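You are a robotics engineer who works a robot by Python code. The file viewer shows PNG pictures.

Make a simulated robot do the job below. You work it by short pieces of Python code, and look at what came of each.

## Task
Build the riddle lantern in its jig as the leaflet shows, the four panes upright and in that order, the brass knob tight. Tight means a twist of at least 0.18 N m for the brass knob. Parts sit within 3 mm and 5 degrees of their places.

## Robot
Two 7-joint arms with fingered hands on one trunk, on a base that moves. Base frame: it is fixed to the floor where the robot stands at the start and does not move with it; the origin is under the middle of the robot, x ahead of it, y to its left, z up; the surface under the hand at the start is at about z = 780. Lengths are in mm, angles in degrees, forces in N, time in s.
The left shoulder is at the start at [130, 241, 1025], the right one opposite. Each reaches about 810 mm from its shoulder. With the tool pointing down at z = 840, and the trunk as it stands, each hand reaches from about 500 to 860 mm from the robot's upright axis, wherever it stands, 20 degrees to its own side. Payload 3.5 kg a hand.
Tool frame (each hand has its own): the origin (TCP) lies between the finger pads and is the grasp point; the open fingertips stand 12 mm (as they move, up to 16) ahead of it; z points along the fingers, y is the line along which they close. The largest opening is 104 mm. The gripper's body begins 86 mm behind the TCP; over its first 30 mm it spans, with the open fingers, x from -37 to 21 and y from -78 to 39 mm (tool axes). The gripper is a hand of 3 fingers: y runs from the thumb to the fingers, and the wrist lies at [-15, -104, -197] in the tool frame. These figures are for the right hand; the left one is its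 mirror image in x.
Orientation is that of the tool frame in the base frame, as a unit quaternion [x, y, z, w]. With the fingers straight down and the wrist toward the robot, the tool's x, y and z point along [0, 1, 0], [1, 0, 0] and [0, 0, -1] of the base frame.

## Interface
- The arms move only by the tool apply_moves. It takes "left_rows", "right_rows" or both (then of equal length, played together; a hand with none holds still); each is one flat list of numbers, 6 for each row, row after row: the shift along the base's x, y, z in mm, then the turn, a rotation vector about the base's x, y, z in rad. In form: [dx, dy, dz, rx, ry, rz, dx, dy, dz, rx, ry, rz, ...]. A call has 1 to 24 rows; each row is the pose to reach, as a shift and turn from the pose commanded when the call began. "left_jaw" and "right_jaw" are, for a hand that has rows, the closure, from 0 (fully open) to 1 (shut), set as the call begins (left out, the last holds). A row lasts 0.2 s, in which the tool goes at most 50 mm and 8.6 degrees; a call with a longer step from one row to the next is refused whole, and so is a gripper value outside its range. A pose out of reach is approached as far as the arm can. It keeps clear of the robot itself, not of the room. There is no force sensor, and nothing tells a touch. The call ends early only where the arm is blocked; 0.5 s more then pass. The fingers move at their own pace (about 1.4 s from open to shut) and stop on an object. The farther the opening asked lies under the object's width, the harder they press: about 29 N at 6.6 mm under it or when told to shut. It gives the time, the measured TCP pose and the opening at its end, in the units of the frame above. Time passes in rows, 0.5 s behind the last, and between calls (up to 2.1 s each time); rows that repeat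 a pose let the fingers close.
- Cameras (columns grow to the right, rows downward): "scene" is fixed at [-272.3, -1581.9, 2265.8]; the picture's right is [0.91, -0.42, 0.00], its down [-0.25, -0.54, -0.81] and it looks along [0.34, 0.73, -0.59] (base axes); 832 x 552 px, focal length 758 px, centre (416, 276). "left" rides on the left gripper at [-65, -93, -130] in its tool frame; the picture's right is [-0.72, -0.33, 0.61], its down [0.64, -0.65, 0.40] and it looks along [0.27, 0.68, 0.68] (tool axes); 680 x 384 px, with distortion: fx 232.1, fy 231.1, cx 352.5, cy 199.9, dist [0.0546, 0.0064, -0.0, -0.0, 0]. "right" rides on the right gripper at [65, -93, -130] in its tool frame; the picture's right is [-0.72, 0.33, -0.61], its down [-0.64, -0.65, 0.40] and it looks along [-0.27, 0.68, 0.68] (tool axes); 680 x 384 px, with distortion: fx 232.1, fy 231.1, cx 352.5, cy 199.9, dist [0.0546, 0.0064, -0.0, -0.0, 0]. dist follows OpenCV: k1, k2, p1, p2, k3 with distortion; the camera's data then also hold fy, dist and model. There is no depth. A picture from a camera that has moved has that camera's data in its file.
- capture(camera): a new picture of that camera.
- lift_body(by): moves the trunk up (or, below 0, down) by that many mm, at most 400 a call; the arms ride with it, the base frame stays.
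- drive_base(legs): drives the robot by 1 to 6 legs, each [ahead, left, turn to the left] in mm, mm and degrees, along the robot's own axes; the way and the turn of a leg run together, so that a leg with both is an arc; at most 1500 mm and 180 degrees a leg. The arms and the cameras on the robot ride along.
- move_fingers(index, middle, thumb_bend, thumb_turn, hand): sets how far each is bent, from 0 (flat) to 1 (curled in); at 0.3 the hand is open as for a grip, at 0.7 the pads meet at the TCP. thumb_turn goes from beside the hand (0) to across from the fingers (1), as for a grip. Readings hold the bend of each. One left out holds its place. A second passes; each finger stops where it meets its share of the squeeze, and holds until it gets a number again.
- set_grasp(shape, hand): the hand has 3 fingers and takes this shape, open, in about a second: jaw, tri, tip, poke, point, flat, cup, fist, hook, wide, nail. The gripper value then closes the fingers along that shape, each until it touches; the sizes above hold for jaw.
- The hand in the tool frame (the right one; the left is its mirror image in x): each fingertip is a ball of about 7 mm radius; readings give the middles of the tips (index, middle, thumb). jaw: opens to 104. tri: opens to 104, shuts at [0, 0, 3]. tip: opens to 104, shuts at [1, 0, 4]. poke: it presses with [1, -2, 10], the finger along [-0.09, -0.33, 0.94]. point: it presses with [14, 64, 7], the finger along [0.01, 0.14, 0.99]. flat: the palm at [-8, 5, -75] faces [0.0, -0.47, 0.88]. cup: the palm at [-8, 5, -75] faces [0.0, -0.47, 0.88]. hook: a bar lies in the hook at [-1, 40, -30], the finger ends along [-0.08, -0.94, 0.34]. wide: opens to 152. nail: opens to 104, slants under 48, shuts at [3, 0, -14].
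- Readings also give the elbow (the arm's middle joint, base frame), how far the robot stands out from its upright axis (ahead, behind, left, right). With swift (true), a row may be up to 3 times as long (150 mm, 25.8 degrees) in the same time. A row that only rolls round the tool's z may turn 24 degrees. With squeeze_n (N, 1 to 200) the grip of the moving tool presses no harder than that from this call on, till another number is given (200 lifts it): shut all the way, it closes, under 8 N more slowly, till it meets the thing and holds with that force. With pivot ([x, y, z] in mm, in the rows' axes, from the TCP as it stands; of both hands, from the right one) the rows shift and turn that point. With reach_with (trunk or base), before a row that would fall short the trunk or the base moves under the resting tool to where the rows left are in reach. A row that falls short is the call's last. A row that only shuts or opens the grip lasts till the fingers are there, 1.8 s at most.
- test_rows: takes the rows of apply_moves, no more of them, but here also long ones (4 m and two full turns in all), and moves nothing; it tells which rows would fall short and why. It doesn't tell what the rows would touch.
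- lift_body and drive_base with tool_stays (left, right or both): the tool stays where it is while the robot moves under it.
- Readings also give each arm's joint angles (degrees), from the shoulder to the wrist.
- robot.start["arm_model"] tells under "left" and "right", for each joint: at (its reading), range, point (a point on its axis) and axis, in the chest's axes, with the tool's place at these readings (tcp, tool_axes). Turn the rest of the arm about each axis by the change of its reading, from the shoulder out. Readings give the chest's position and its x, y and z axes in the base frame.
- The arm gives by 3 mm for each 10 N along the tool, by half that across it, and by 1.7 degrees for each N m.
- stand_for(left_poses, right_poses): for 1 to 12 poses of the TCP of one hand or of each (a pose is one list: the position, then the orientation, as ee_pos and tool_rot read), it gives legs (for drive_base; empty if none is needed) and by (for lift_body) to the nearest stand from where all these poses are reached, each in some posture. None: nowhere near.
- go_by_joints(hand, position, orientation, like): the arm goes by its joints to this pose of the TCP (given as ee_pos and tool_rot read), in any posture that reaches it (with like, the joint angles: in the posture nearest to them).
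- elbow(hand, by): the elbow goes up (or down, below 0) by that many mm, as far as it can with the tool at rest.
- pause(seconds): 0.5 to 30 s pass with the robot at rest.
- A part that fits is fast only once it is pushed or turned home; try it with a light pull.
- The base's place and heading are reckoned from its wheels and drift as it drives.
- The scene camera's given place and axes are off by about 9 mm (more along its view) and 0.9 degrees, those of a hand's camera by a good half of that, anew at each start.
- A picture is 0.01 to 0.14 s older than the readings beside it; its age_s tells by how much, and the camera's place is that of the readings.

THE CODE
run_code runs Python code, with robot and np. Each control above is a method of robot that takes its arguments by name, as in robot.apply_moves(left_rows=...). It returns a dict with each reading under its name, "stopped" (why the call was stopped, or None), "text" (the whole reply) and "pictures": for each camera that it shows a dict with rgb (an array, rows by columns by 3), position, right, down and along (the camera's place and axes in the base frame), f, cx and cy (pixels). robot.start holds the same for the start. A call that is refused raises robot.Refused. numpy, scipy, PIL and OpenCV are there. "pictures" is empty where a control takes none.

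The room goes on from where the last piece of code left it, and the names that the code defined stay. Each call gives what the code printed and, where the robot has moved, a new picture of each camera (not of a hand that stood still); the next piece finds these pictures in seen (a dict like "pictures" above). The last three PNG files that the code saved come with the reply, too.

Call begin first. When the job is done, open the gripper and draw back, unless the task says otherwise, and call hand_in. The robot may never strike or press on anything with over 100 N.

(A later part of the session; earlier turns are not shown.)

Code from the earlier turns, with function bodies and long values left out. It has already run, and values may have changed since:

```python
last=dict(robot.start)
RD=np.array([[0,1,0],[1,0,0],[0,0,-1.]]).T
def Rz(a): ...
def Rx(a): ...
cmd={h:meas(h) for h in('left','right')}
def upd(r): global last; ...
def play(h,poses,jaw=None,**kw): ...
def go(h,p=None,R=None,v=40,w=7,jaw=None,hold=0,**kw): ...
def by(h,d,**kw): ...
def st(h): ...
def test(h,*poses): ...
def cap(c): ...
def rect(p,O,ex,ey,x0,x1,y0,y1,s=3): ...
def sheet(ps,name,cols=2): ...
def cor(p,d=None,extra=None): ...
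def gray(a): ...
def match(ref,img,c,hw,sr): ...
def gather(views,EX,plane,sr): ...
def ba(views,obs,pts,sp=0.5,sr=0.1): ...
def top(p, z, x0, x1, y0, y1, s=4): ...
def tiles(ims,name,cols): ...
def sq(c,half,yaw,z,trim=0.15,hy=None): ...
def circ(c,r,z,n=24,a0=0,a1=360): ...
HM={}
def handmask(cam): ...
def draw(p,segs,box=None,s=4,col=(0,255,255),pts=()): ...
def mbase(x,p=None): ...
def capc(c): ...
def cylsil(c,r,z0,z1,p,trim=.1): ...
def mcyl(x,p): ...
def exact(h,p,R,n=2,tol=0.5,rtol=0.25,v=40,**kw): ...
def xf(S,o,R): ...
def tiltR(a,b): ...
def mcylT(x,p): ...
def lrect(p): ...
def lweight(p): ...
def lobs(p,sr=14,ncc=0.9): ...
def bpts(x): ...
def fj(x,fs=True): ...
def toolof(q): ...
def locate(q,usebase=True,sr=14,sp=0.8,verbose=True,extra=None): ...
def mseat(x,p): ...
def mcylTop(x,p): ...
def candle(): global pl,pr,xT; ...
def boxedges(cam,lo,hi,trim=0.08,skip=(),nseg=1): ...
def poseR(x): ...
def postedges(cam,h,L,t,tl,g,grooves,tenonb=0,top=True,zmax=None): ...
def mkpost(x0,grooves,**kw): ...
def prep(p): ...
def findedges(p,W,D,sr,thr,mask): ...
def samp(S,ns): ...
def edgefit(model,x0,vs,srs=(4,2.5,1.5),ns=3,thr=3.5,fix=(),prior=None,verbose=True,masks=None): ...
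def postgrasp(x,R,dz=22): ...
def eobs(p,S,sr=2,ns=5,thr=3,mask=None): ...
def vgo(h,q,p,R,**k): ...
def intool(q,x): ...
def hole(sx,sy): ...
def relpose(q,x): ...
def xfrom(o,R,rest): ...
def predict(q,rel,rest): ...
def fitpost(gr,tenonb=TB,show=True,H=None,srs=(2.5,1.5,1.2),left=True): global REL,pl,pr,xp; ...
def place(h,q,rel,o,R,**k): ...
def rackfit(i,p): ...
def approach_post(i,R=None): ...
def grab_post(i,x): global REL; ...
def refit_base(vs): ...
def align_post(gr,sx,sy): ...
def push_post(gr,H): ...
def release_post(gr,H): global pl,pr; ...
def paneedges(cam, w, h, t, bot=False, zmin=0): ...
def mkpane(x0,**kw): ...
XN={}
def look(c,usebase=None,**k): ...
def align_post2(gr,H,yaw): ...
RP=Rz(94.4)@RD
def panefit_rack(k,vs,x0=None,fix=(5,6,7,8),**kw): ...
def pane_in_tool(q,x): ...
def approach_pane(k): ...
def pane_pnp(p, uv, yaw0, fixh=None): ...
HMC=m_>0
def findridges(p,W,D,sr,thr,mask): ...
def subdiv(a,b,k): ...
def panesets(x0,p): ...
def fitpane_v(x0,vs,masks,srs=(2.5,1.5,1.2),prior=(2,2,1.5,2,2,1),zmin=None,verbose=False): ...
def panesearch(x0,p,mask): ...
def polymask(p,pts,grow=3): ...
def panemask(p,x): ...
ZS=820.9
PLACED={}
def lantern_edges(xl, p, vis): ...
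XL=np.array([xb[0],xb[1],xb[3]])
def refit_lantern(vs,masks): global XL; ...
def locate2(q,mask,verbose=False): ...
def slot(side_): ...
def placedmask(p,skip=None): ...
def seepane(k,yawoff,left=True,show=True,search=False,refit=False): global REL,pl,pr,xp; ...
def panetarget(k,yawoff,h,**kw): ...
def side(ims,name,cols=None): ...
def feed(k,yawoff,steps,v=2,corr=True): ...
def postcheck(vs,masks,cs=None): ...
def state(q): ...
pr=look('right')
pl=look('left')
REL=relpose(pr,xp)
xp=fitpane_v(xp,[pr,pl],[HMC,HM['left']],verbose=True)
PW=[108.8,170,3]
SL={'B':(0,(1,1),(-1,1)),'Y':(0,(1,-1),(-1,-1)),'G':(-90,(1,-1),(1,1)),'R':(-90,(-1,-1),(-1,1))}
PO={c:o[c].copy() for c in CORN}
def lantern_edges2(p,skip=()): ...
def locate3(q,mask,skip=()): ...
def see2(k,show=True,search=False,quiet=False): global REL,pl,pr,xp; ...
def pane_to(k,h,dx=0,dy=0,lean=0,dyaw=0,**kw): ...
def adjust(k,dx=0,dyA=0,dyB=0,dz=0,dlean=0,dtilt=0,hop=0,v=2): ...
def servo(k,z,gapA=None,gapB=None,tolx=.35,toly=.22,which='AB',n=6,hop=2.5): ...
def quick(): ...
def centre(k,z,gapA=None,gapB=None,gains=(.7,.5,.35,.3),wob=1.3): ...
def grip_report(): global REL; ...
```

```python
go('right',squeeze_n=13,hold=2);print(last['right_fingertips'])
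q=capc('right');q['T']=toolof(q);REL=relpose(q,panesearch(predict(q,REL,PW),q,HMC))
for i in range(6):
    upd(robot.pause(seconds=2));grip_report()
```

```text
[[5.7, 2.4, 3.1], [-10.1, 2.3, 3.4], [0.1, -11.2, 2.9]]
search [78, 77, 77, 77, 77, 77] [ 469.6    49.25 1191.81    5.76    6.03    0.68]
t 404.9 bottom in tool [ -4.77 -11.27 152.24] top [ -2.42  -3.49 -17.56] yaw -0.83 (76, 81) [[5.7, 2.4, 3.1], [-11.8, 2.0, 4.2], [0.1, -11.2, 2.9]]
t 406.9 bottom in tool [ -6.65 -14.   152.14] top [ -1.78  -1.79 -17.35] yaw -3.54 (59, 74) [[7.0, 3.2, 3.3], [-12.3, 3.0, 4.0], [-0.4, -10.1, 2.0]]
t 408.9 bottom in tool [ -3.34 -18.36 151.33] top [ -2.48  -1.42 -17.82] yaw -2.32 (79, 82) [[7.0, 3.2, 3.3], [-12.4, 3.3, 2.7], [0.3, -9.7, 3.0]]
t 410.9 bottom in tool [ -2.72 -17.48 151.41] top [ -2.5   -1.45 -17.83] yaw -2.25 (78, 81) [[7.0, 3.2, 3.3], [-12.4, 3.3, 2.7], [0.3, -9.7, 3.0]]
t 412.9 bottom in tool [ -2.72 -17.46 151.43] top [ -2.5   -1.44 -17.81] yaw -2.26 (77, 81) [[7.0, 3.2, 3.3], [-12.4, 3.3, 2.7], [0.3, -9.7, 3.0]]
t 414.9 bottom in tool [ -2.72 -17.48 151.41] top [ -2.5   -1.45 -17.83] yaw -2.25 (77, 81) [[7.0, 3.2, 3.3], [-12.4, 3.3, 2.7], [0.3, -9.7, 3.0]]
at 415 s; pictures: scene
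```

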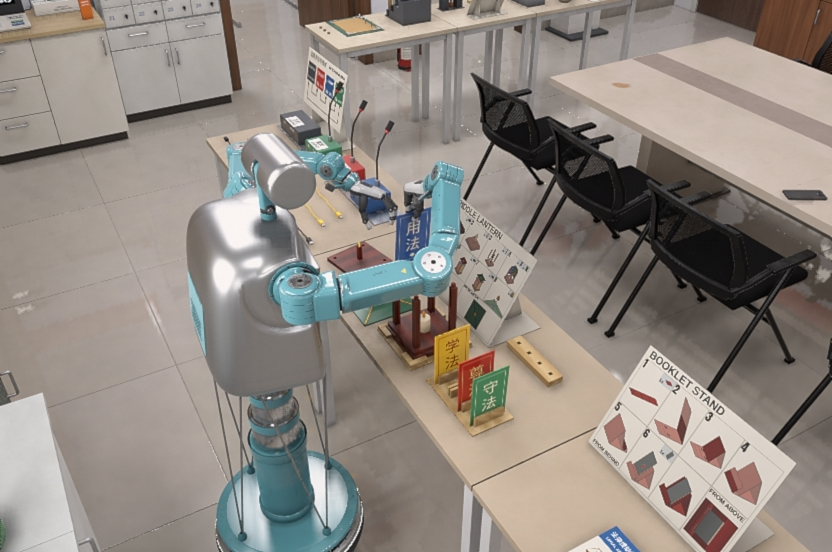

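```python
see2.last={}
see2('B');pane_to('B',28,lean=1.8,v=4,w=1,hold=1);see2('B')
pane_to('B',19,lean=1.8,v=4,w=1,hold=1);see2('B')
centre('B',15,gains=(.6,.4));print(last['right_fingertips'])
c=see2.c
if abs(c[0,0]-c[1,0])<2.2 and abs(c[:,1]).max()<1.5:
    adjust('B',dz=-11);see2('B')
    centre('B',2.0,gapA=1.1,gains=(.5,.35,.3));print(last['right_fingertips'])
```

```text
A(gap,y,z) [ 3.36  9.02 30.59] B [-2.03  9.34 32.82] posts moved [ 0.45 -0.23] [0.19 0.11] top [  1.25  -0.9  201.13] rot [3.39 1.25 0.04] inl (140, 151) give 0.4
A(gap,y,z) [ 0.64  1.09 26.19] B [ 0.65  1.26 29.73] posts moved [ 0.39 -0.26] [0.2  0.09] top [  5.97  -0.25 197.61] rot [0.47 1.94 0.13] inl (137, 151) give 0.1
A(gap,y,z) [ 0.94  0.26 17.51] B [ 0.4   0.32 20.55] posts moved [ 0.42 -0.23] [0.17 0.07] top [  4.88   0.91 188.71] rot [-0.21  1.67  0.22] inl (140, 156) give 0.0
A(gap,y,z) [ 0.3  -0.47 15.5 ] B [ 0.96 -0.32 18.61] posts moved [ 0.48 -0.31] [ 0.31 -0.01] top [  5.69   0.28 186.74] rot [-0.26  1.71  0.16] inl (147, 156) give 0.3
A(gap,y,z) [ 3.62 -1.64 14.75] B [-2.17 -0.14 19.74] posts moved [ 0.49 -0.31] [0.21 0.21] top [  5.4    0.95 186.8 ] rot [-0.63  2.71 -0.66] inl (142, 154) give 0.9
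[[6.5, 2.7, 4.6], [-11.5, 3.1, 3.7], [0.4, -9.0, 1.9]]
at 419 s; pictures: scene, right, b.png
```

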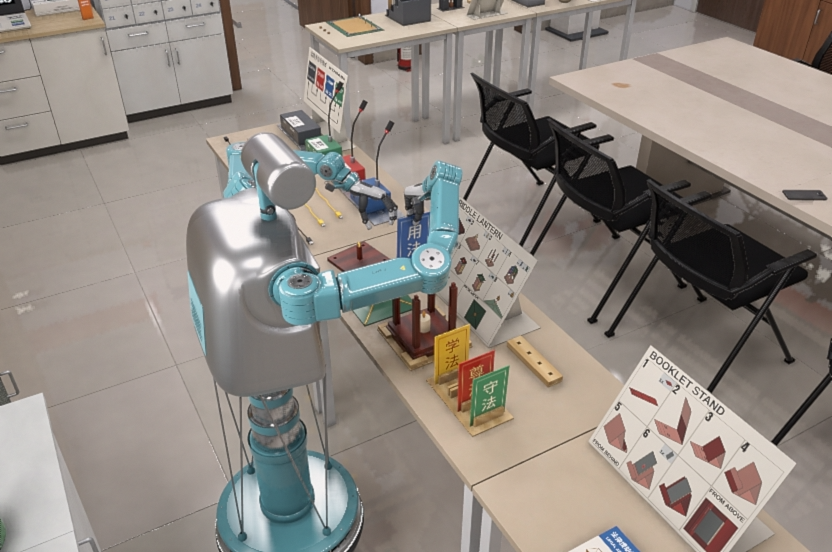

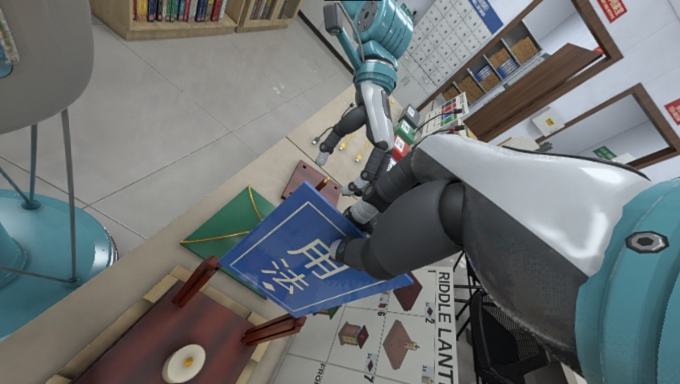

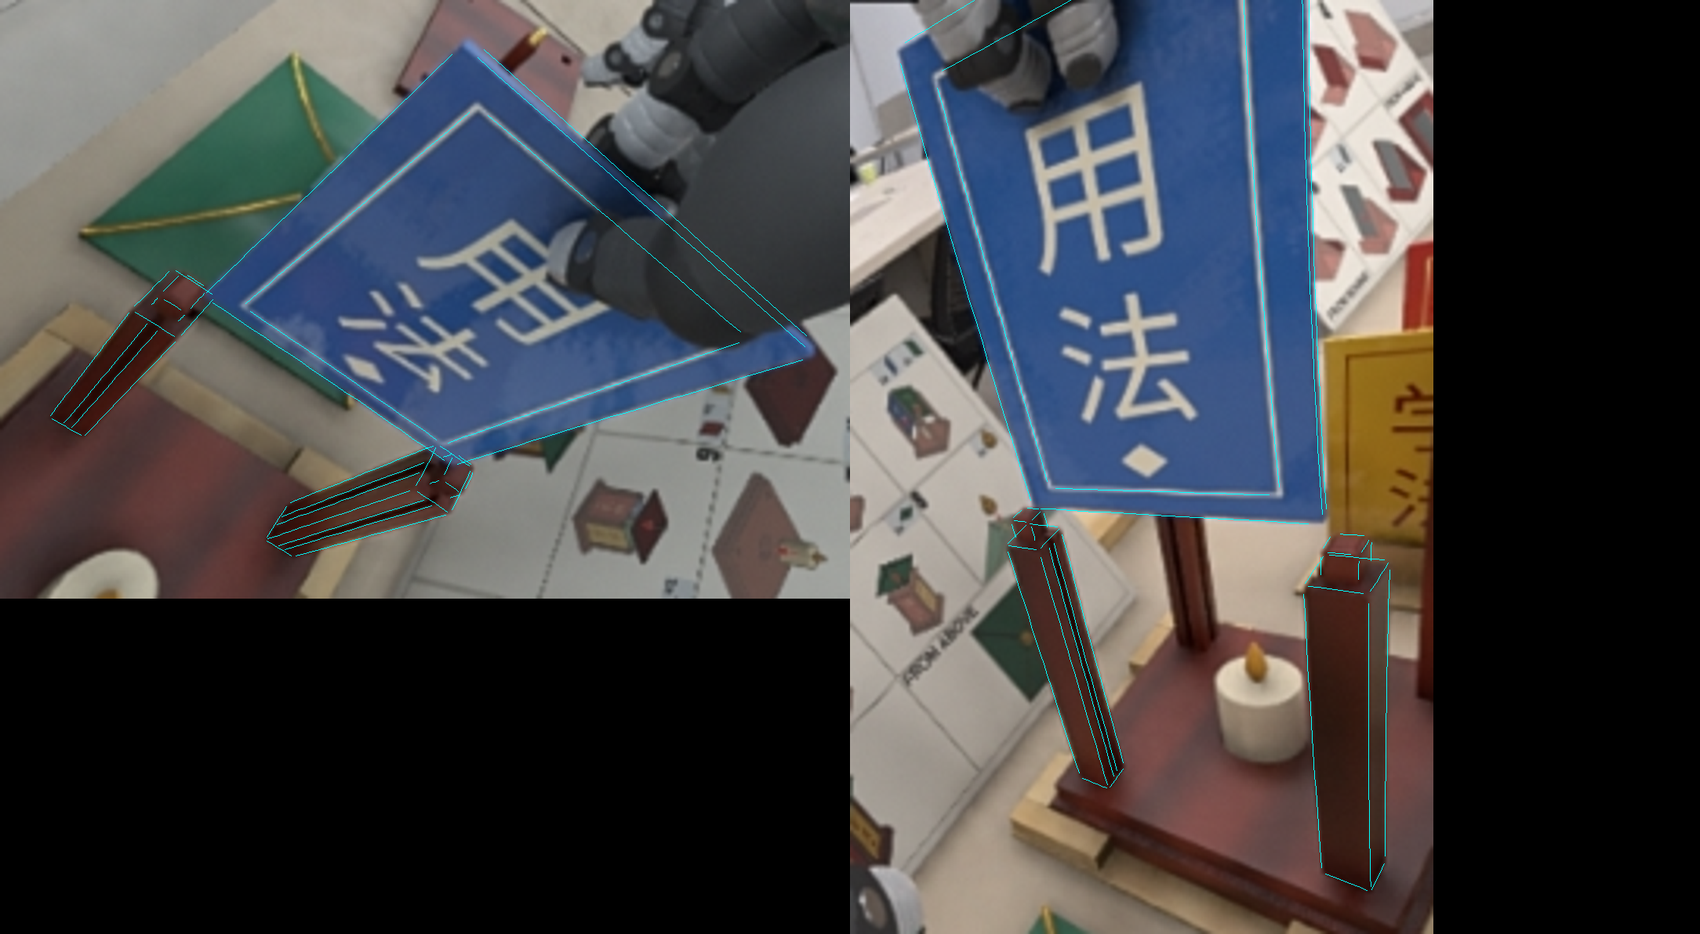

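```python
adjust('B',dz=15,v=5)
def settle(h,quiet=12,maxt=90):
    f=last[h+'_fingertips'];t=0;tq=0;ch=[]
    while t<maxt and tq<quiet:
        upd(robot.pause(seconds=2));t+=2
        if last[h+'_fingertips']!=f: f=last[h+'_fingertips'];tq=0;ch.append(t)
        else: tq+=2
    print('settle',t,'changes at',ch,f,last[h+'_bend']);return tq>=quiet
settle('right',16)
see2('B',search=True)
```

```text
settle 90 changes at [2, 4, 6, 10, 12, 14, 18, 24, 28, 36, 38, 40, 50, 52, 54, 60, 62, 64, 68, 72, 76, 78, 82, 86] [[6.3, 2.5, 3.7], [-11.3, 3.1, 2.9], [-0.2, -9.4, 1.4]] [0.7, 0.71, 0.68, 1.0]
search [76, 75, 75, 75, 75, 75] [ 472.58   53.26 1193.16    6.37    1.43    1.23]
A(gap,y,z) [-0.47  7.21 30.16] B [ 1.83  4.04 31.73] posts moved [ 0.35 -0.11] [0.11 0.32] top [  4.15  -0.21 200.57] rot [2.04 0.94 1.82] inl (135, 148) give -0.2
at 510 s; pictures: scene, right, b.png
```

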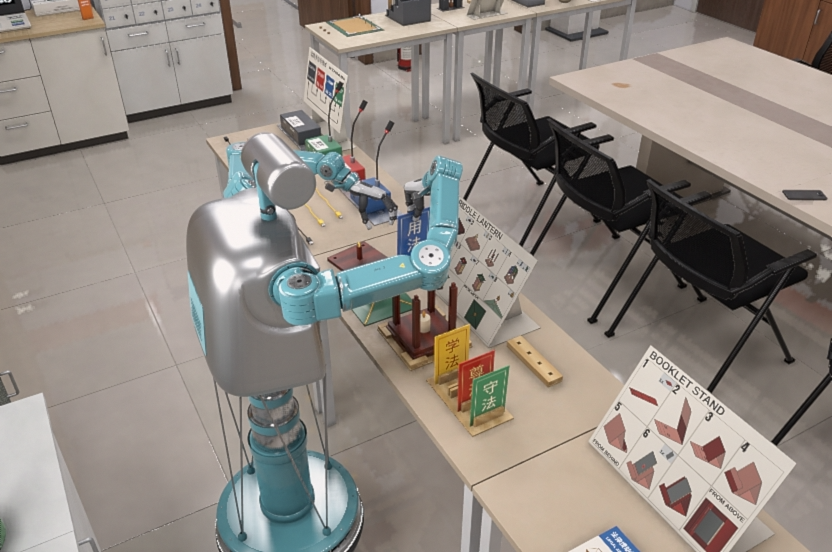

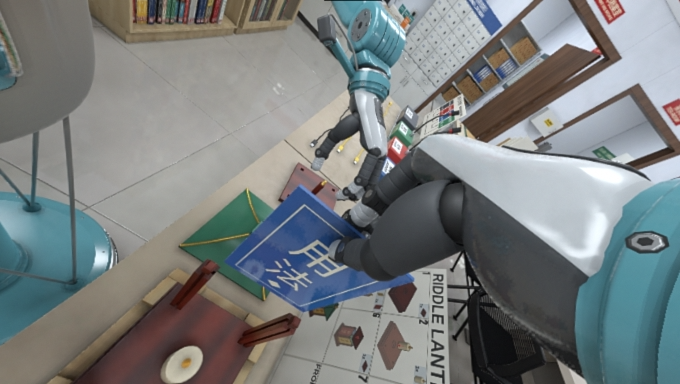

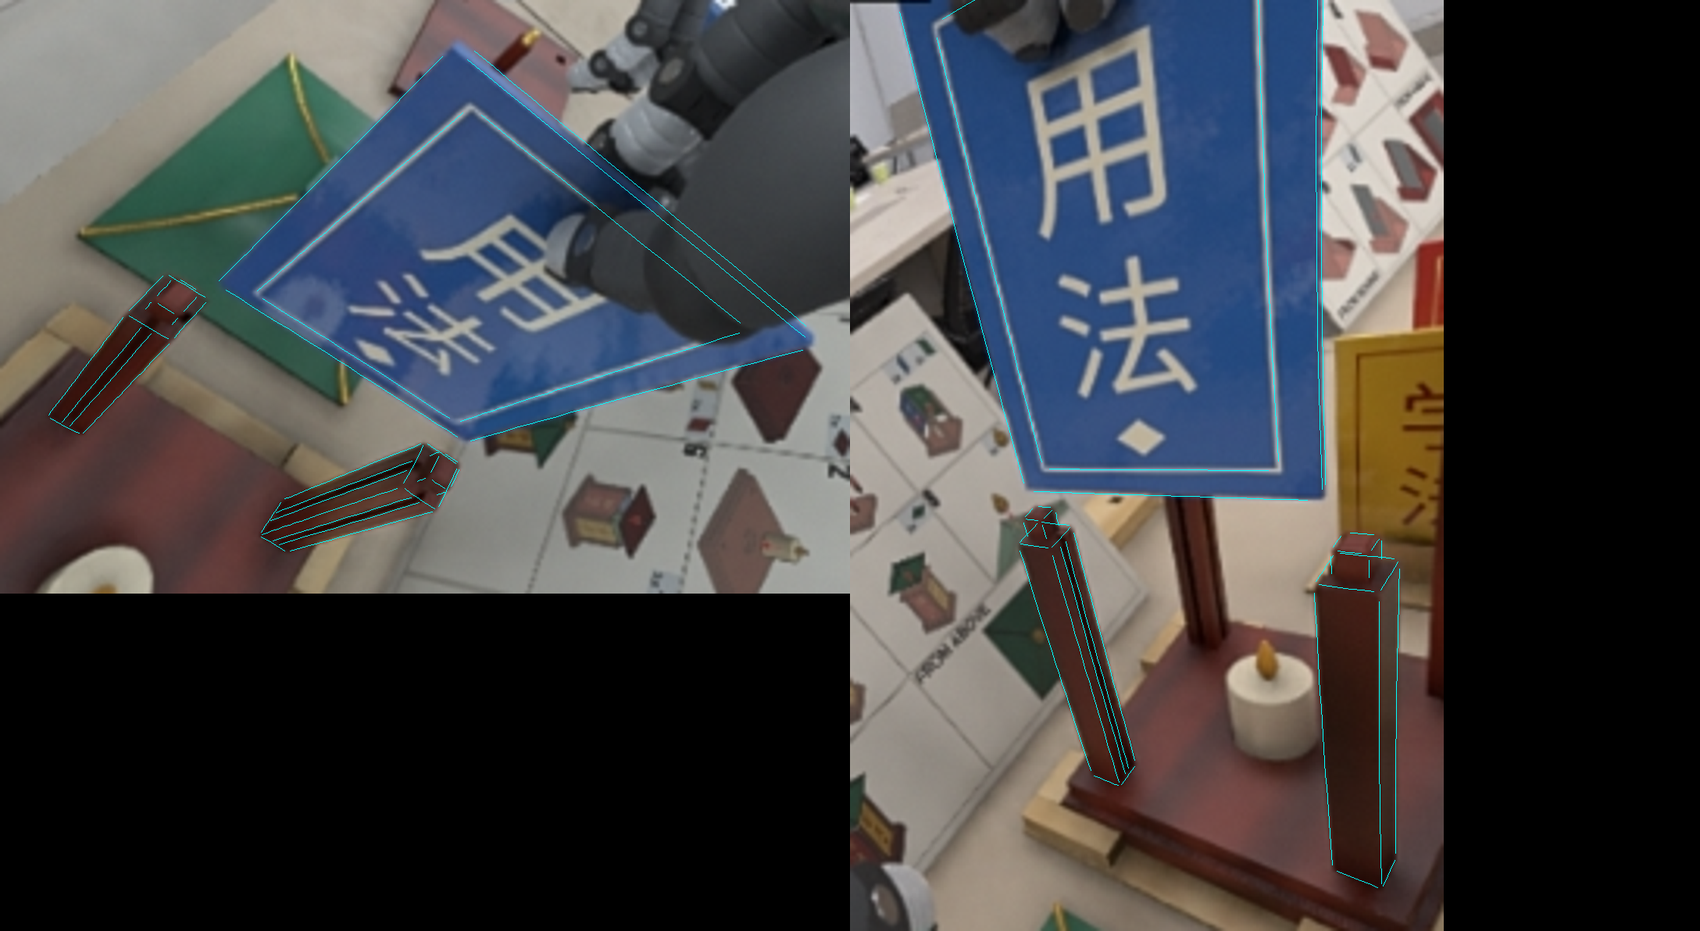

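```python
for n_ in(15,10,7):
    go('right',squeeze_n=n_,hold=1);print(n_)
    if settle('right',14,36): break
q=capc('right');q['T']=toolof(q);REL=relpose(q,panesearch(predict(q,REL,PW),q,HMC));grip_report()
```

```text
15
settle 36 changes at [2, 4, 6, 8, 14, 16, 18, 22, 24, 26] [[5.7, 2.2, 3.6], [-10.9, 2.8, 4.0], [-0.1, -9.9, 1.9]] [0.7, 0.71, 0.67, 1.0]
10
settle 32 changes at [2, 8, 18] [[6.7, 2.3, 4.3], [-10.6, 2.8, 4.1], [-0.6, -10.5, 2.8]] [0.69, 0.71, 0.68, 1.0]
search [76, 76, 76, 76, 76, 76] [ 472.13   53.87 1190.08    3.67    0.04    0.78]
t 579.5 bottom in tool [ -4.79 -16.5  151.98] top [ -1.89  -1.83 -17.36] yaw -2.84 (76, 80) [[6.7, 2.3, 4.3], [-10.6, 2.8, 4.1], [-0.6, -10.5, 2.8]]
at 580 s; pictures: scene
```

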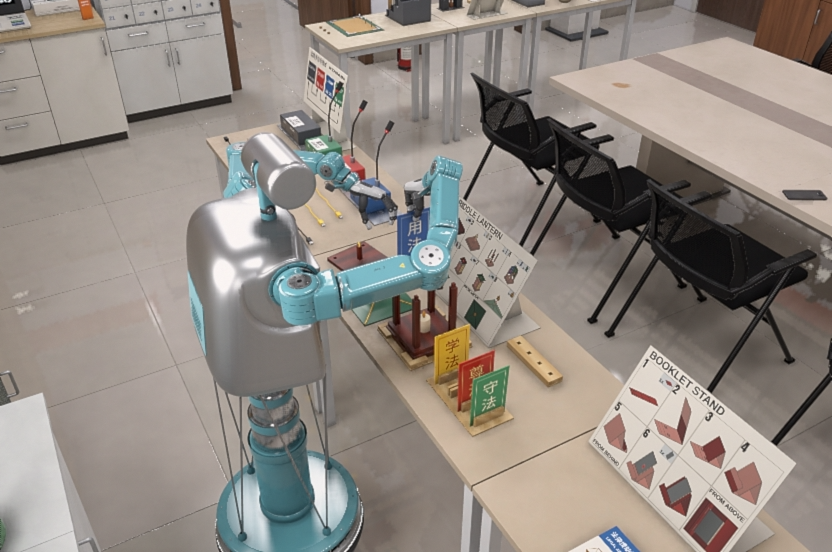

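```python
def prealign(k,lean=1.8):
    see2(k,show=False);pane_to(k,26,lean=lean,v=4,w=1,hold=0);see2(k,show=False)
    for it in range(6):
        c=see2.c
        if abs(c[0,0]-c[1,0])<1.8 and abs(c[:,1]).max()<1.0 and c[0,2]<17.5: return True
        centre(k,15.5,gains=(.75 if it<2 else .5,))
    return False
def enterA(k,n=7):
    adjust(k,dz=2.3-see2.c[0,2],dx=(see2.c[0,0]-1.0)*.4,dyA=-see2.c[0,1]*.4,dyB=-see2.c[1,1]*.4,v=3);see2(k,show=False);ys=[]
    for it in range(n):
        c=see2.c;ys.append(c[0,1])
        if abs(c[0,1])<.35 and .55<c[0,0]<1.9 and c[0,2]<3.2: break
        centre(k,2.0,gapA=1.1,gains=(.45 if abs(c[0,1])<1.2 else .8,))
    else: return False
    adjust(k,dz=-1.4-see2.c[0,2],v=1.8);see2(k);return True
f0=last['right_fingertips']
ok=prealign('B');print(ok,last['right_fingertips']==f0)
if ok: print(enterA('B'),last['right_fingertips']==f0)
```

```text
A(gap,y,z) [-1.17  0.05 30.21] B [ 2.5   1.78 31.4 ] posts moved [ 0.37 -0.13] [0.1  0.37] top [  4.04   0.58 200.55] rot [ 0.17  0.7  -0.79] inl (135, 148) give -0.2
A(gap,y,z) [ 0.19 -0.8  24.05] B [ 1.09  0.41 27.67] posts moved [ 0.32 -0.08] [0.15 0.13] top [  6.46  -0.58 195.52] rot [ 0.16  1.98 -0.36] inl (141, 156) give -0.5
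A(gap,y,z) [ 0.49  0.19 15.96] B [ 0.73  0.28 19.16] posts moved [ 0.34 -0.17] [0.21 0.06] top [  5.52  -0.18 187.24] rot [0.15 1.76 0.21] inl (141, 160) give -0.3
True True
A(gap,y,z) [ 0.83 -0.17  1.5 ] B [0.38 0.45 4.87] posts moved [ 0.44 -0.26] [0.32 0.08] top [  5.54  -0.55 172.85] rot [ 0.23  1.85 -0.12] inl (150, 168) give -0.9
A(gap,y,z) [ 0.56  0.49 -0.76] B [0.74 1.1  2.88] posts moved [ 0.52 -0.32] [ 0.32 -0.  ] top [  6.32   0.24 170.71] rot [ 0.16  1.99 -0.11] inl (148, 170) give -0.0
True False
at 584 s; pictures: scene, right, b.png
```

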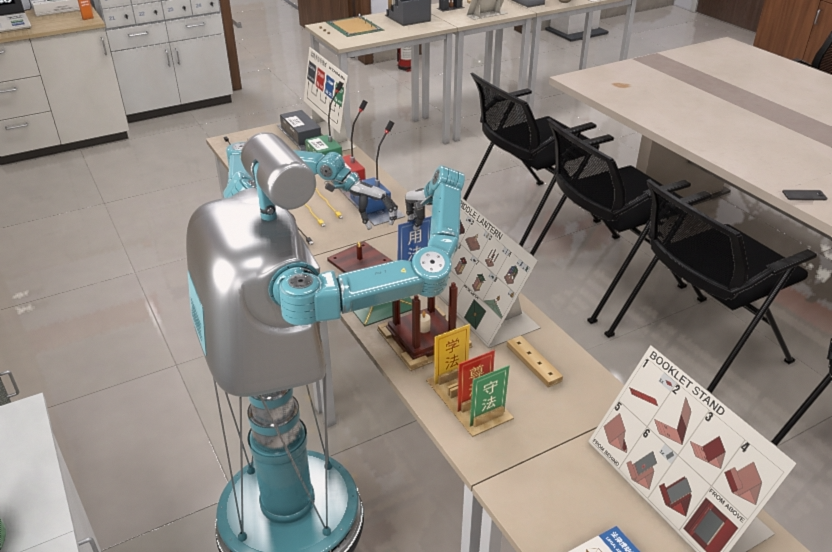

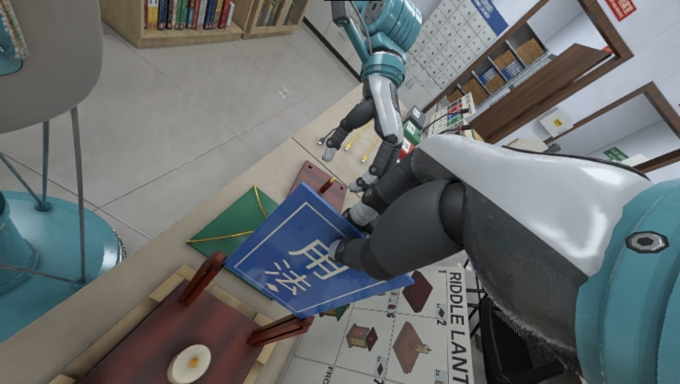

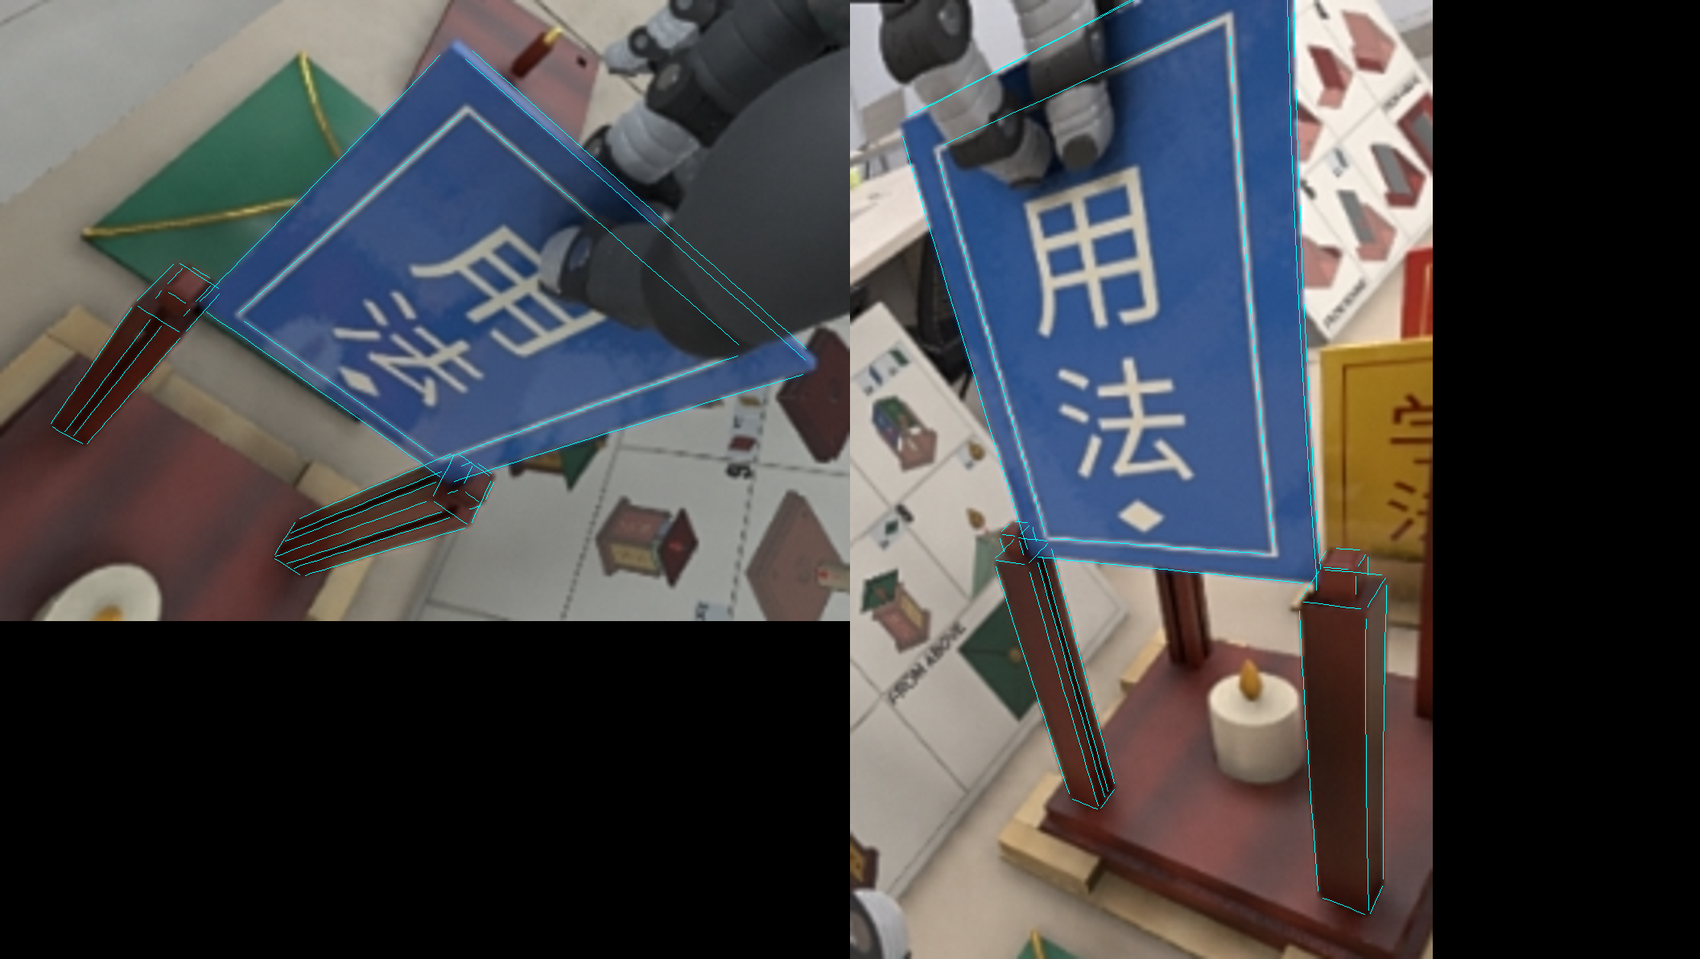

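```python
adjust('B',dx=.3,dyA=-.3,dyB=-.9,dz=-1.3);see2('B');print(last['right_fingertips'])
```

```text
A(gap,y,z) [ 0.58  0.63 -3.18] B [0.7  0.61 0.48] posts moved [ 0.37 -0.11] [0.19 0.14] top [  6.17   0.7  168.3 ] rot [0.01 2.   0.26] inl (132, 143) give -0.9
[[6.7, 2.3, 4.3], [-11.7, 2.9, 3.2], [-0.6, -10.5, 2.8]]
at 585 s; pictures: scene, b.png
```

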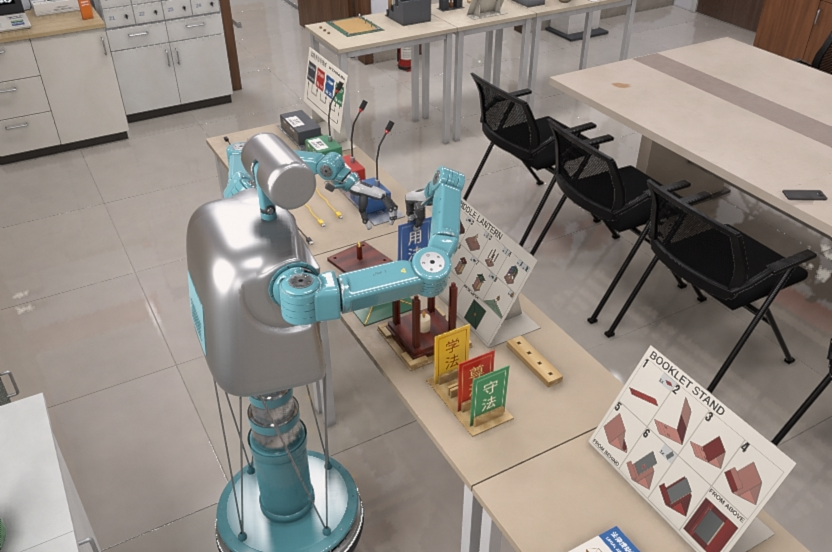

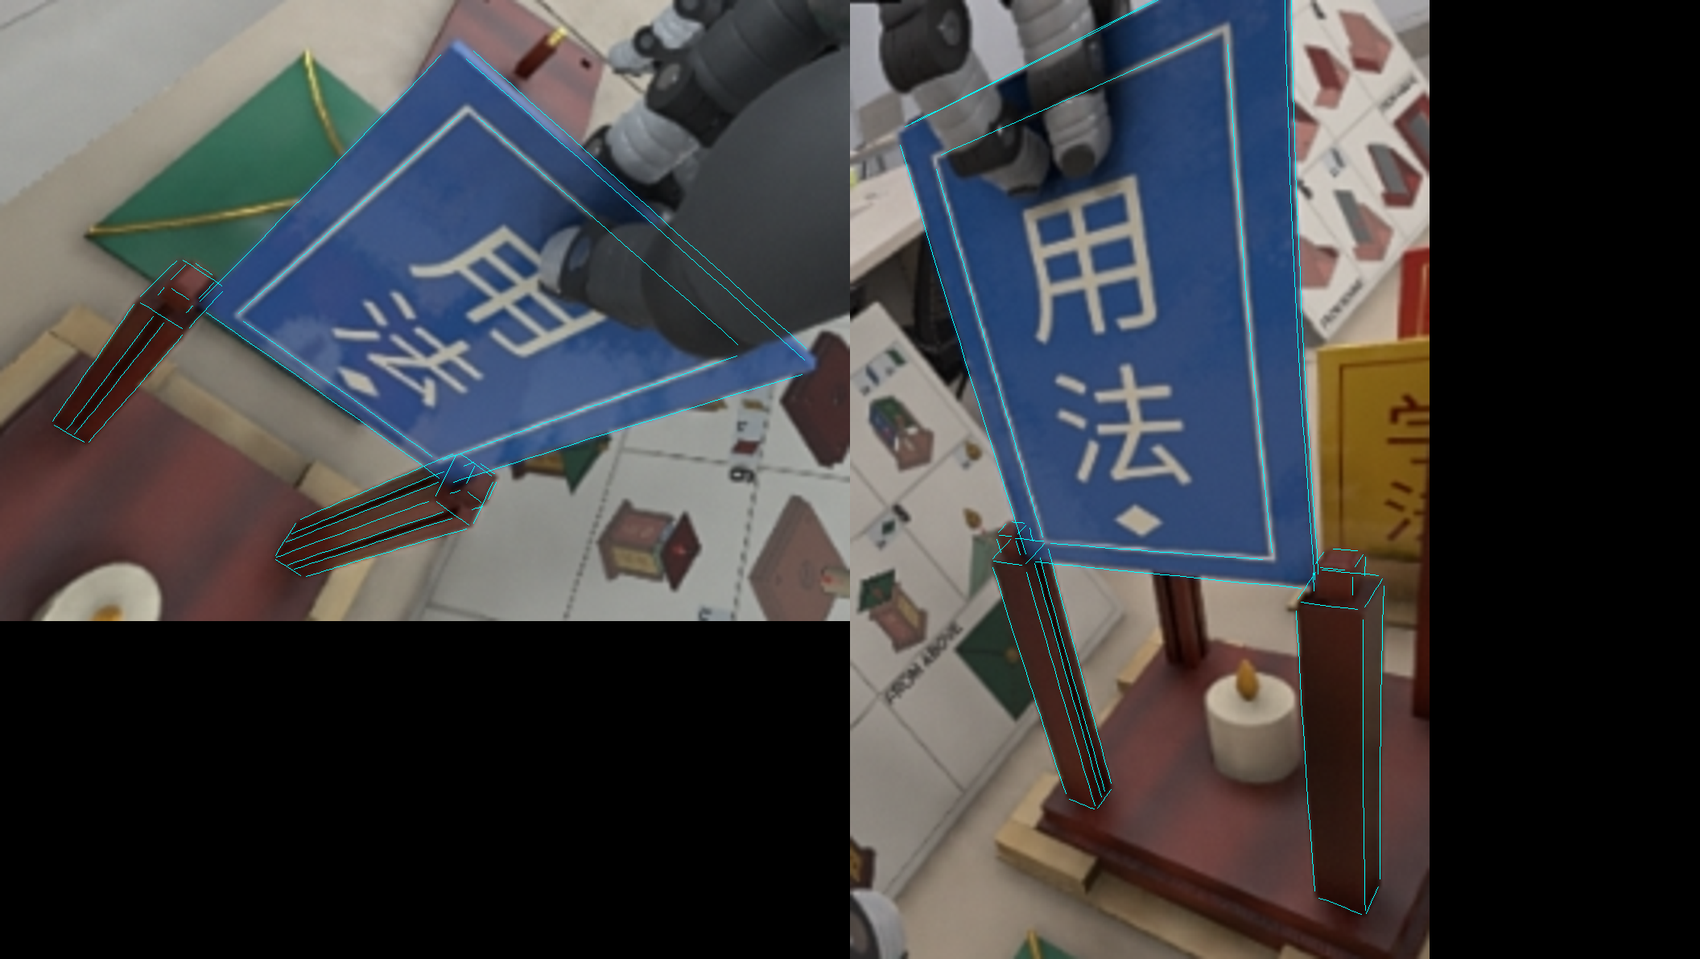

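```python
adjust('B',dx=.1,dyA=-.45,dyB=-.55,dz=-2.2);see2('B');print(last['right_fingertips'])
c=see2.c
if c[1,2]<-1.0 and abs(see2.rot[1]-2)<.35:
    adjust('B',dz=-3,dlean=-.7);see2('B')
```

```text
A(gap,y,z) [ 0.6  -0.07 -5.13] B [ 0.61 -0.41 -1.58] posts moved [ 0.37 -0.51] [0.26 0.01] top [  5.98  -1.46 166.3 ] rot [0.36 1.95 0.28] inl (133, 146) give -0.8
[[6.7, 2.3, 4.3], [-11.7, 2.9, 3.2], [-0.6, -10.5, 2.8]]
A(gap,y,z) [ 0.83 -0.11 -7.79] B [ 0.45 -0.43 -5.27] posts moved [ 0.48 -0.33] [0.27 0.16] top [  4.22  -0.69 163.18] rot [0.15 1.4  0.29] inl (131, 147) give -0.9
at 587 s; pictures: scene, right, b.png
```

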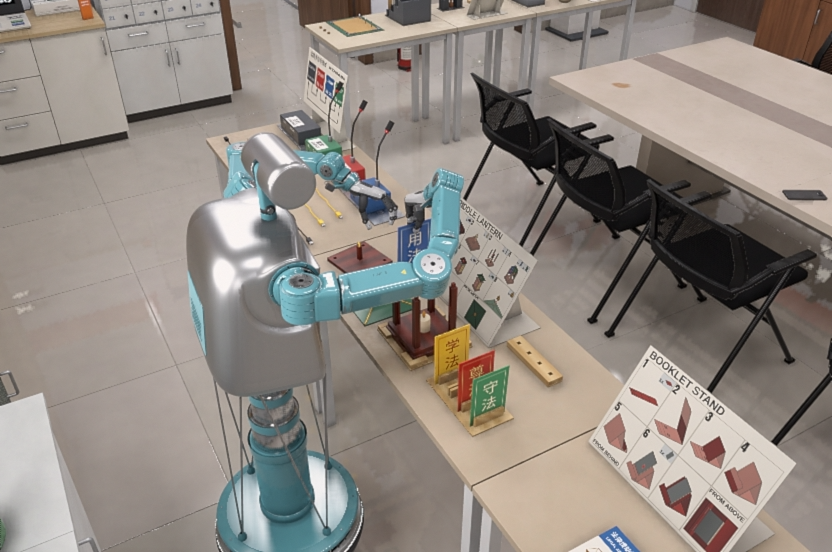

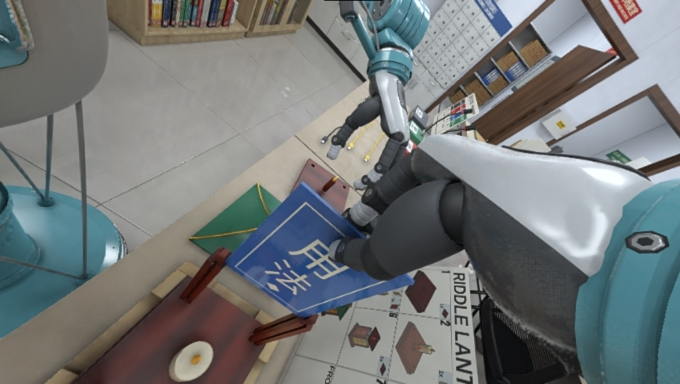

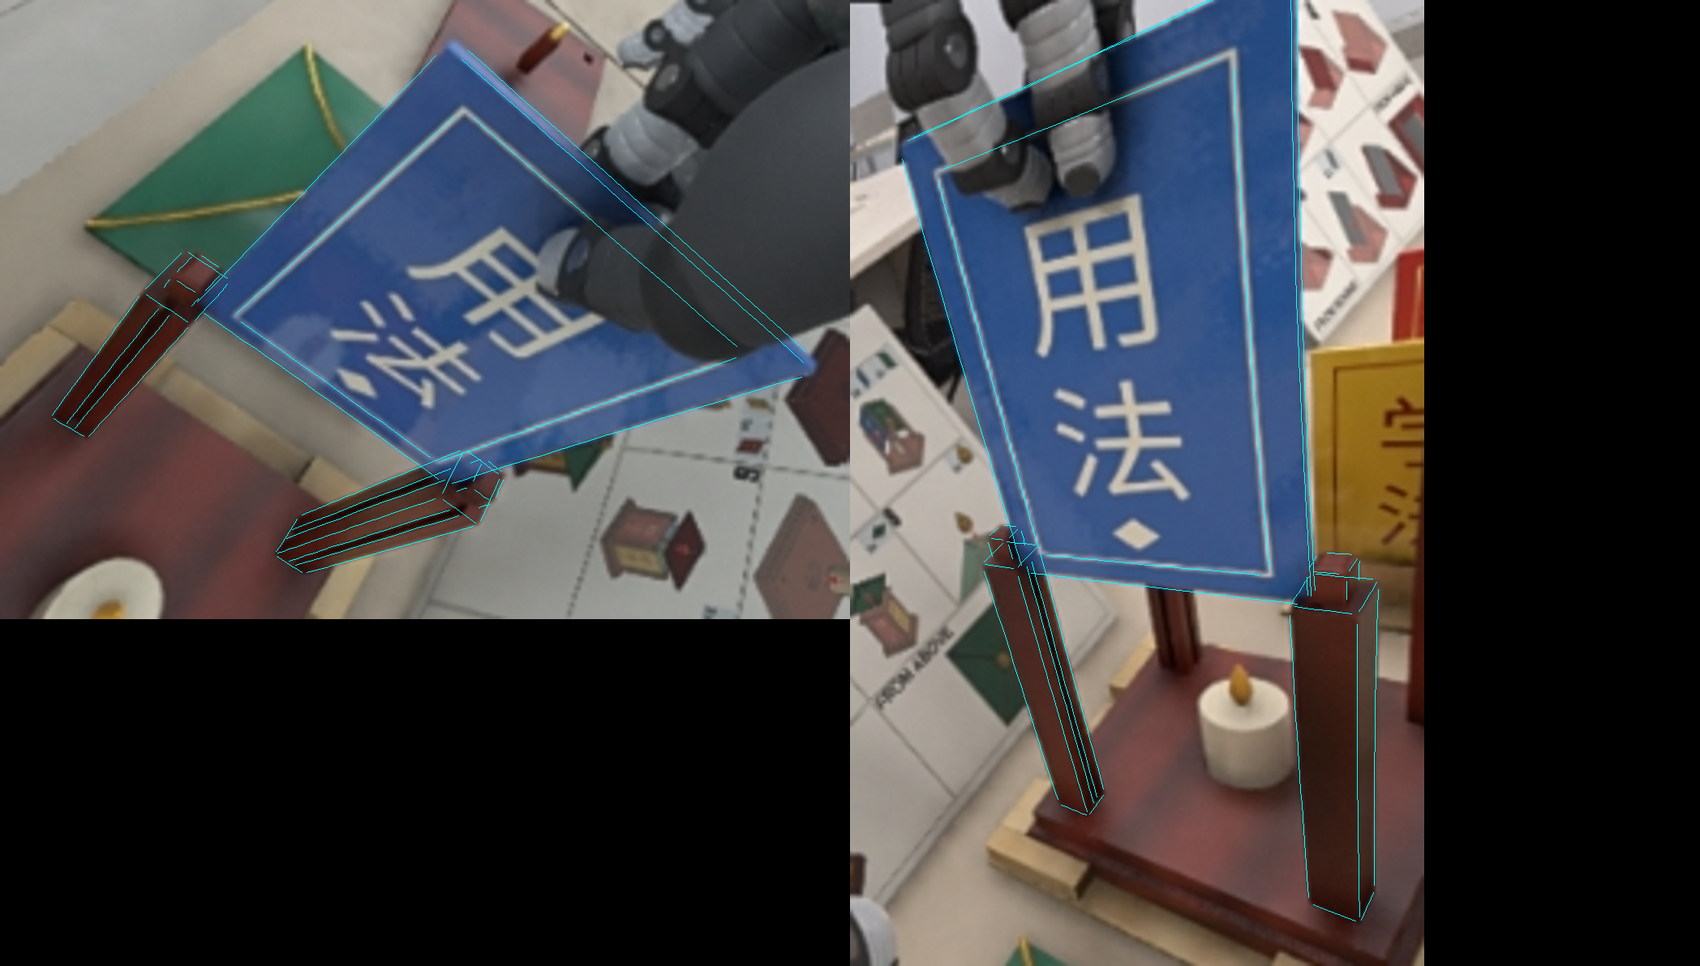

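```python
def slide(k,steps=(6,10,15,20,25,30,30,30,30),zend=-168.5):
    for dz in steps:
        c=see2.c;z=c[:,2].mean();dz=min(dz,z-zend)
        if dz<1: break
        Rs=Rz(XL[2]+SL[k][0]);b=(xp[:3]+poseR(xp)@[0,0,-170]-slot(k))@Rs;off=see2.off
        adjust(k,dx=np.clip(off[0]-b[0],-1.5,1.5)*.6,dyA=np.clip(off[1]-b[1]-see2.rot[2]*.95+off[2],-1.5,1.5)*.5,dyB=np.clip(off[1]-b[1]+see2.rot[2]*.95-off[2],-1.5,1.5)*.5,dz=-dz,dlean=-np.clip(see2.rot[1]*.7,-1,1),dtilt=-np.clip(see2.rot[0]*.5,-1,1),v=4 if dz>8 else 2)
        see2(k,show=False);c=see2.c
        if c[:,0].max()>2.8 or np.abs(see2.mv).max()>3 or z-c[:,2].mean()<dz-3: print('trouble');see2(k);return False
    see2(k,quiet=True);return True
def setoff(k):
    Rs=Rz(XL[2]+SL[k][0]);a,b=[(see2.last.get(c,PO[c])[:3]-slot(k))@Rs for c in SL[k][1:]];see2.off=np.r_[(a[:2]+b[:2])/2,(a[1]-b[1])/2]
setoff('B');print(see2.off);ok=slide('B');print(ok)
```

```text
[-0.13  0.16  0.28]
A(gap,y,z) [  1.69  -0.04 -12.69] B [ -0.03  -0.43 -11.96] posts moved [ 0.44 -1.45] [-0.2  -0.81] top [  0.49  -0.45 157.43] rot [-0.25  0.46  0.27] inl (132, 147) give -0.9
A(gap,y,z) [  1.13   0.01 -21.35] B [  0.05  -0.52 -21.32] posts moved [ 0.32 -1.06] [ 0.18 -0.31] top [ -0.16  -0.92 148.42] rot [0.05 0.09 0.31] inl (131, 148) give -0.0
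A(gap,y,z) [  0.07  -0.07 -37.36] B [  1.41  -0.04 -36.97] posts moved [ 0.77 -0.64] [ 0.25 -0.29] top [  1.78  -0.32 132.59] rot [0.   0.28 0.21] inl (125, 145) give -0.7
A(gap,y,z) [  2.42  -0.37 -56.77] B [ -0.02   0.77 -55.68] posts moved [ 0.45 -1.02] [-1.46  0.43] top [  0.26   0.69 113.52] rot [-0.19  0.65 -0.77] inl (114, 129) give 0.1
A(gap,y,z) [  1.09  -0.36 -81.57] B [  0.12   0.41 -81.36] posts moved [ 0.33 -0.37] [0.16 0.18] top [ 0.07  0.57 88.29] rot [-0.15  0.18 -0.24] inl (109, 125) give -0.1
A(gap,y,z) [   2.03    0.03 -111.12] B [   0.09   -0.41 -111.67] posts moved [ 0.28 -0.33] [-2.52 -0.7 ] top [-2.11 -0.64 58.36] rot [ 0.14 -0.21  0.59] inl (110, 122) give -0.3
A(gap,y,z) [   1.13    0.7  -140.83] B [   0.11   -0.6  -140.73] posts moved [0.19 0.56] [-0.08 -0.2 ] top [-0.25  0.75 28.98] rot [-0.17  0.13  1.02] inl (92, 110) give -0.0
A(gap,y,z) [   1.19   -0.01 -169.36] B [   0.02   -0.93 -169.32] posts moved [ 0.35 -0.33] [-0.24 -0.13] top [-0.43 -0.66  0.41] rot [0.13 0.1  0.73] inl (76, 79) give -0.7
True
at 599 s; pictures: scene, right, b.png
```

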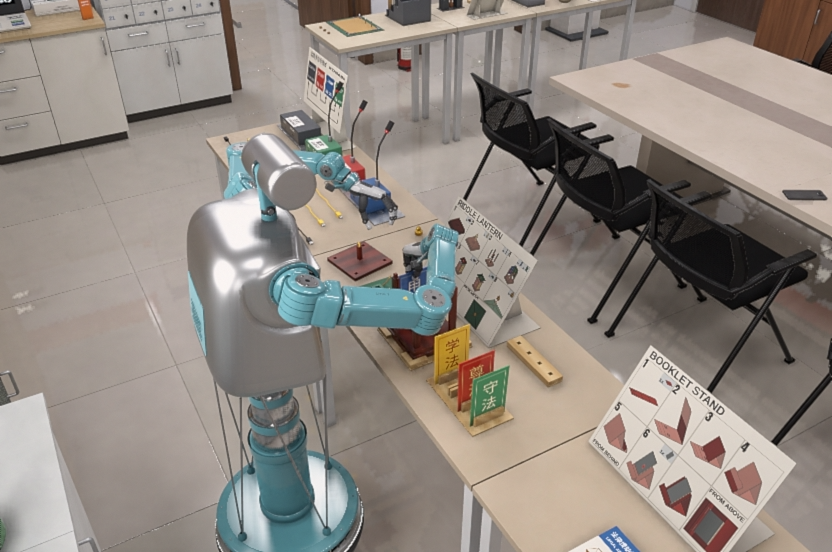

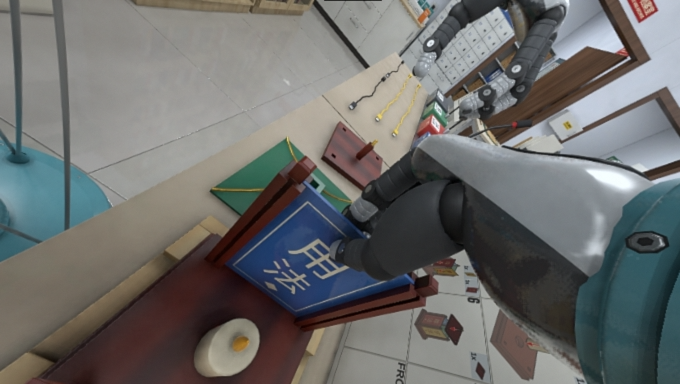

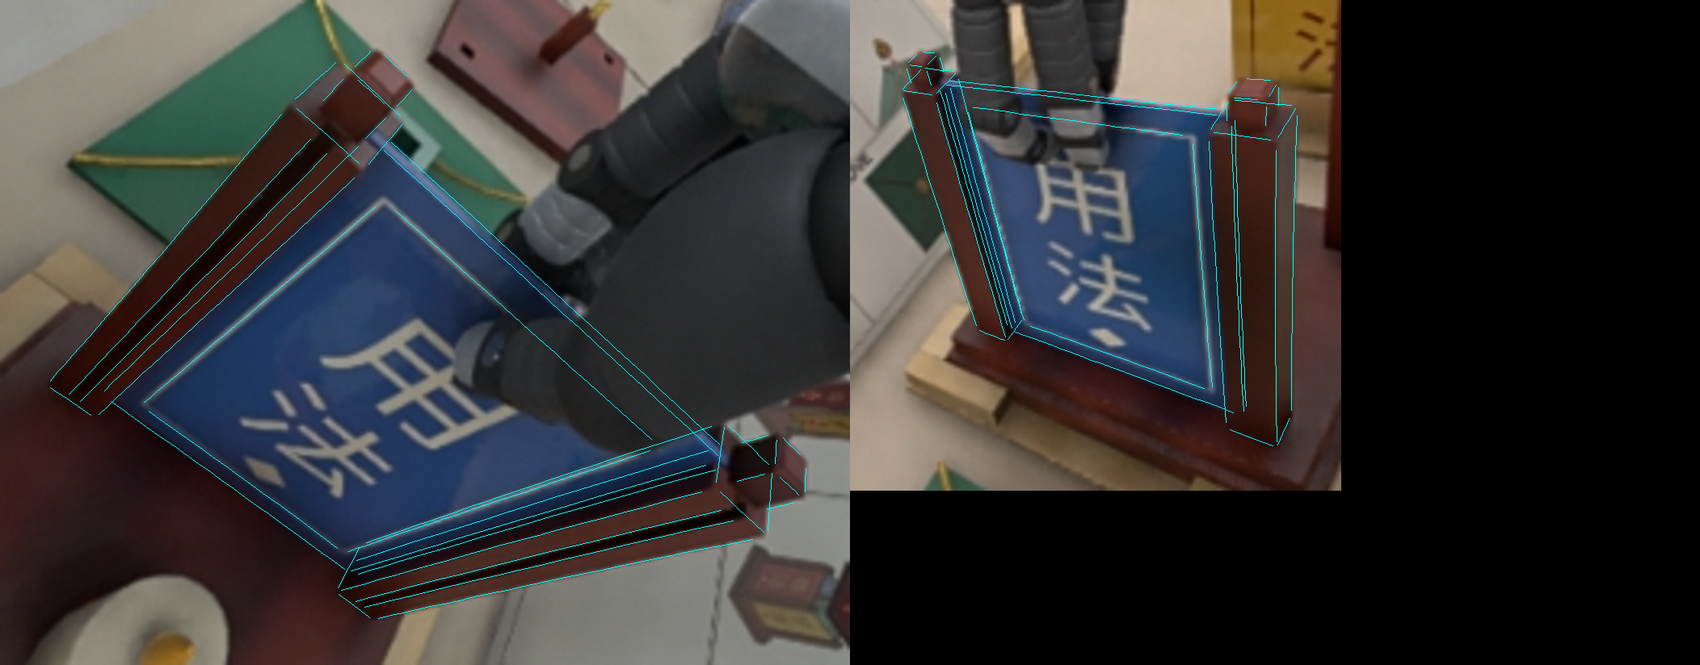

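```python
def release_pane(k):
    by('right',(0,0,-2.3),v=1.2,hold=1);see2(k,show=False)
    go('right',jaw=0.63,hold=2);by('right',(0,0,20),v=7);by('right',(0,0,50),v=20,hold=1)
    global pr,pl
    pr=look('right',verbose=False);pl=look('left',verbose=False)
    x0=np.r_[slot(k)-[0,0,1.2],XL[2]+SL[k][0],0,0,PW];x=fitpane_v(x0,[pr,pl],[HM['right'],HM['left']],zmin=ZS+165,verbose=True);PLACED[k]=x
    print('pane top off slot',(x[:3]-slot(k))@Rz(XL[2]+SL[k][0]))
    side([draw(p,xf(panesets(x,p)[2],x[:3],poseR(x)),s=4) for p in(pr,pl)],'c.png')
release_pane('B')
go('right',(475,-150,1070),RP,v=30)
def hover_pane(k):
    R=Rz(XN[k][3]+90)@RD
    go('right',np.r_[XN[k][:2],1060],R,v=30,jaw=0.63);go('right',np.r_[XN[k][:2],1000],v=15,hold=1)
    p=look('right',verbose=False);x=panefit_rack(k,[p],fix=(2,5,6,7,8));print('was',XN[k][:6]);draw(p,mkpane(x)(x,p),s=5).save('a.png')
    return np.linalg.norm(x[:2]-XN[k][:2])<3.5
for k in 'YBRG': XN[k][6:9]=PW
if hover_pane('G'): p,x=approach_pane('G')
```

```text
A(gap,y,z) [   1.19    0.45 -170.86] B [   0.02   -0.47 -170.3 ] posts moved [ 0.5  -0.19] [-0.03 -0.26] top [ 0.38  0.37 -0.82] rot [-0.06  0.37  0.74] inl (75, 79) give 0.5
panefit [468.17  52.75 989.45   4.54  -0.07   0.01] [15, 35, 17, 47] inl (100, 114) [0.14 0.07 0.09 0.11 0.07 0.08]
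pane top off slot [-0.01  0.42 -1.45]
fit [ 482.   -383.16  955.21    4.48    1.48    0.04  108.8   170.      3.  ] n [41] med 0.17 sd [0.07 0.14 0.29 0.35]
was [ 481.75 -382.36  955.21    4.38    0.99    0.04]
pane in tool [-0.31 -0.55 15.07] [ 482.21 -382.12  955.21    4.38    0.43    0.04]
pane in tool [ -0.85  -1.27 -18.56] [ 481.81 -382.08  955.21    4.38    0.13    0.04]
at 611 s; pictures: scene, right, c.png, a.png
```

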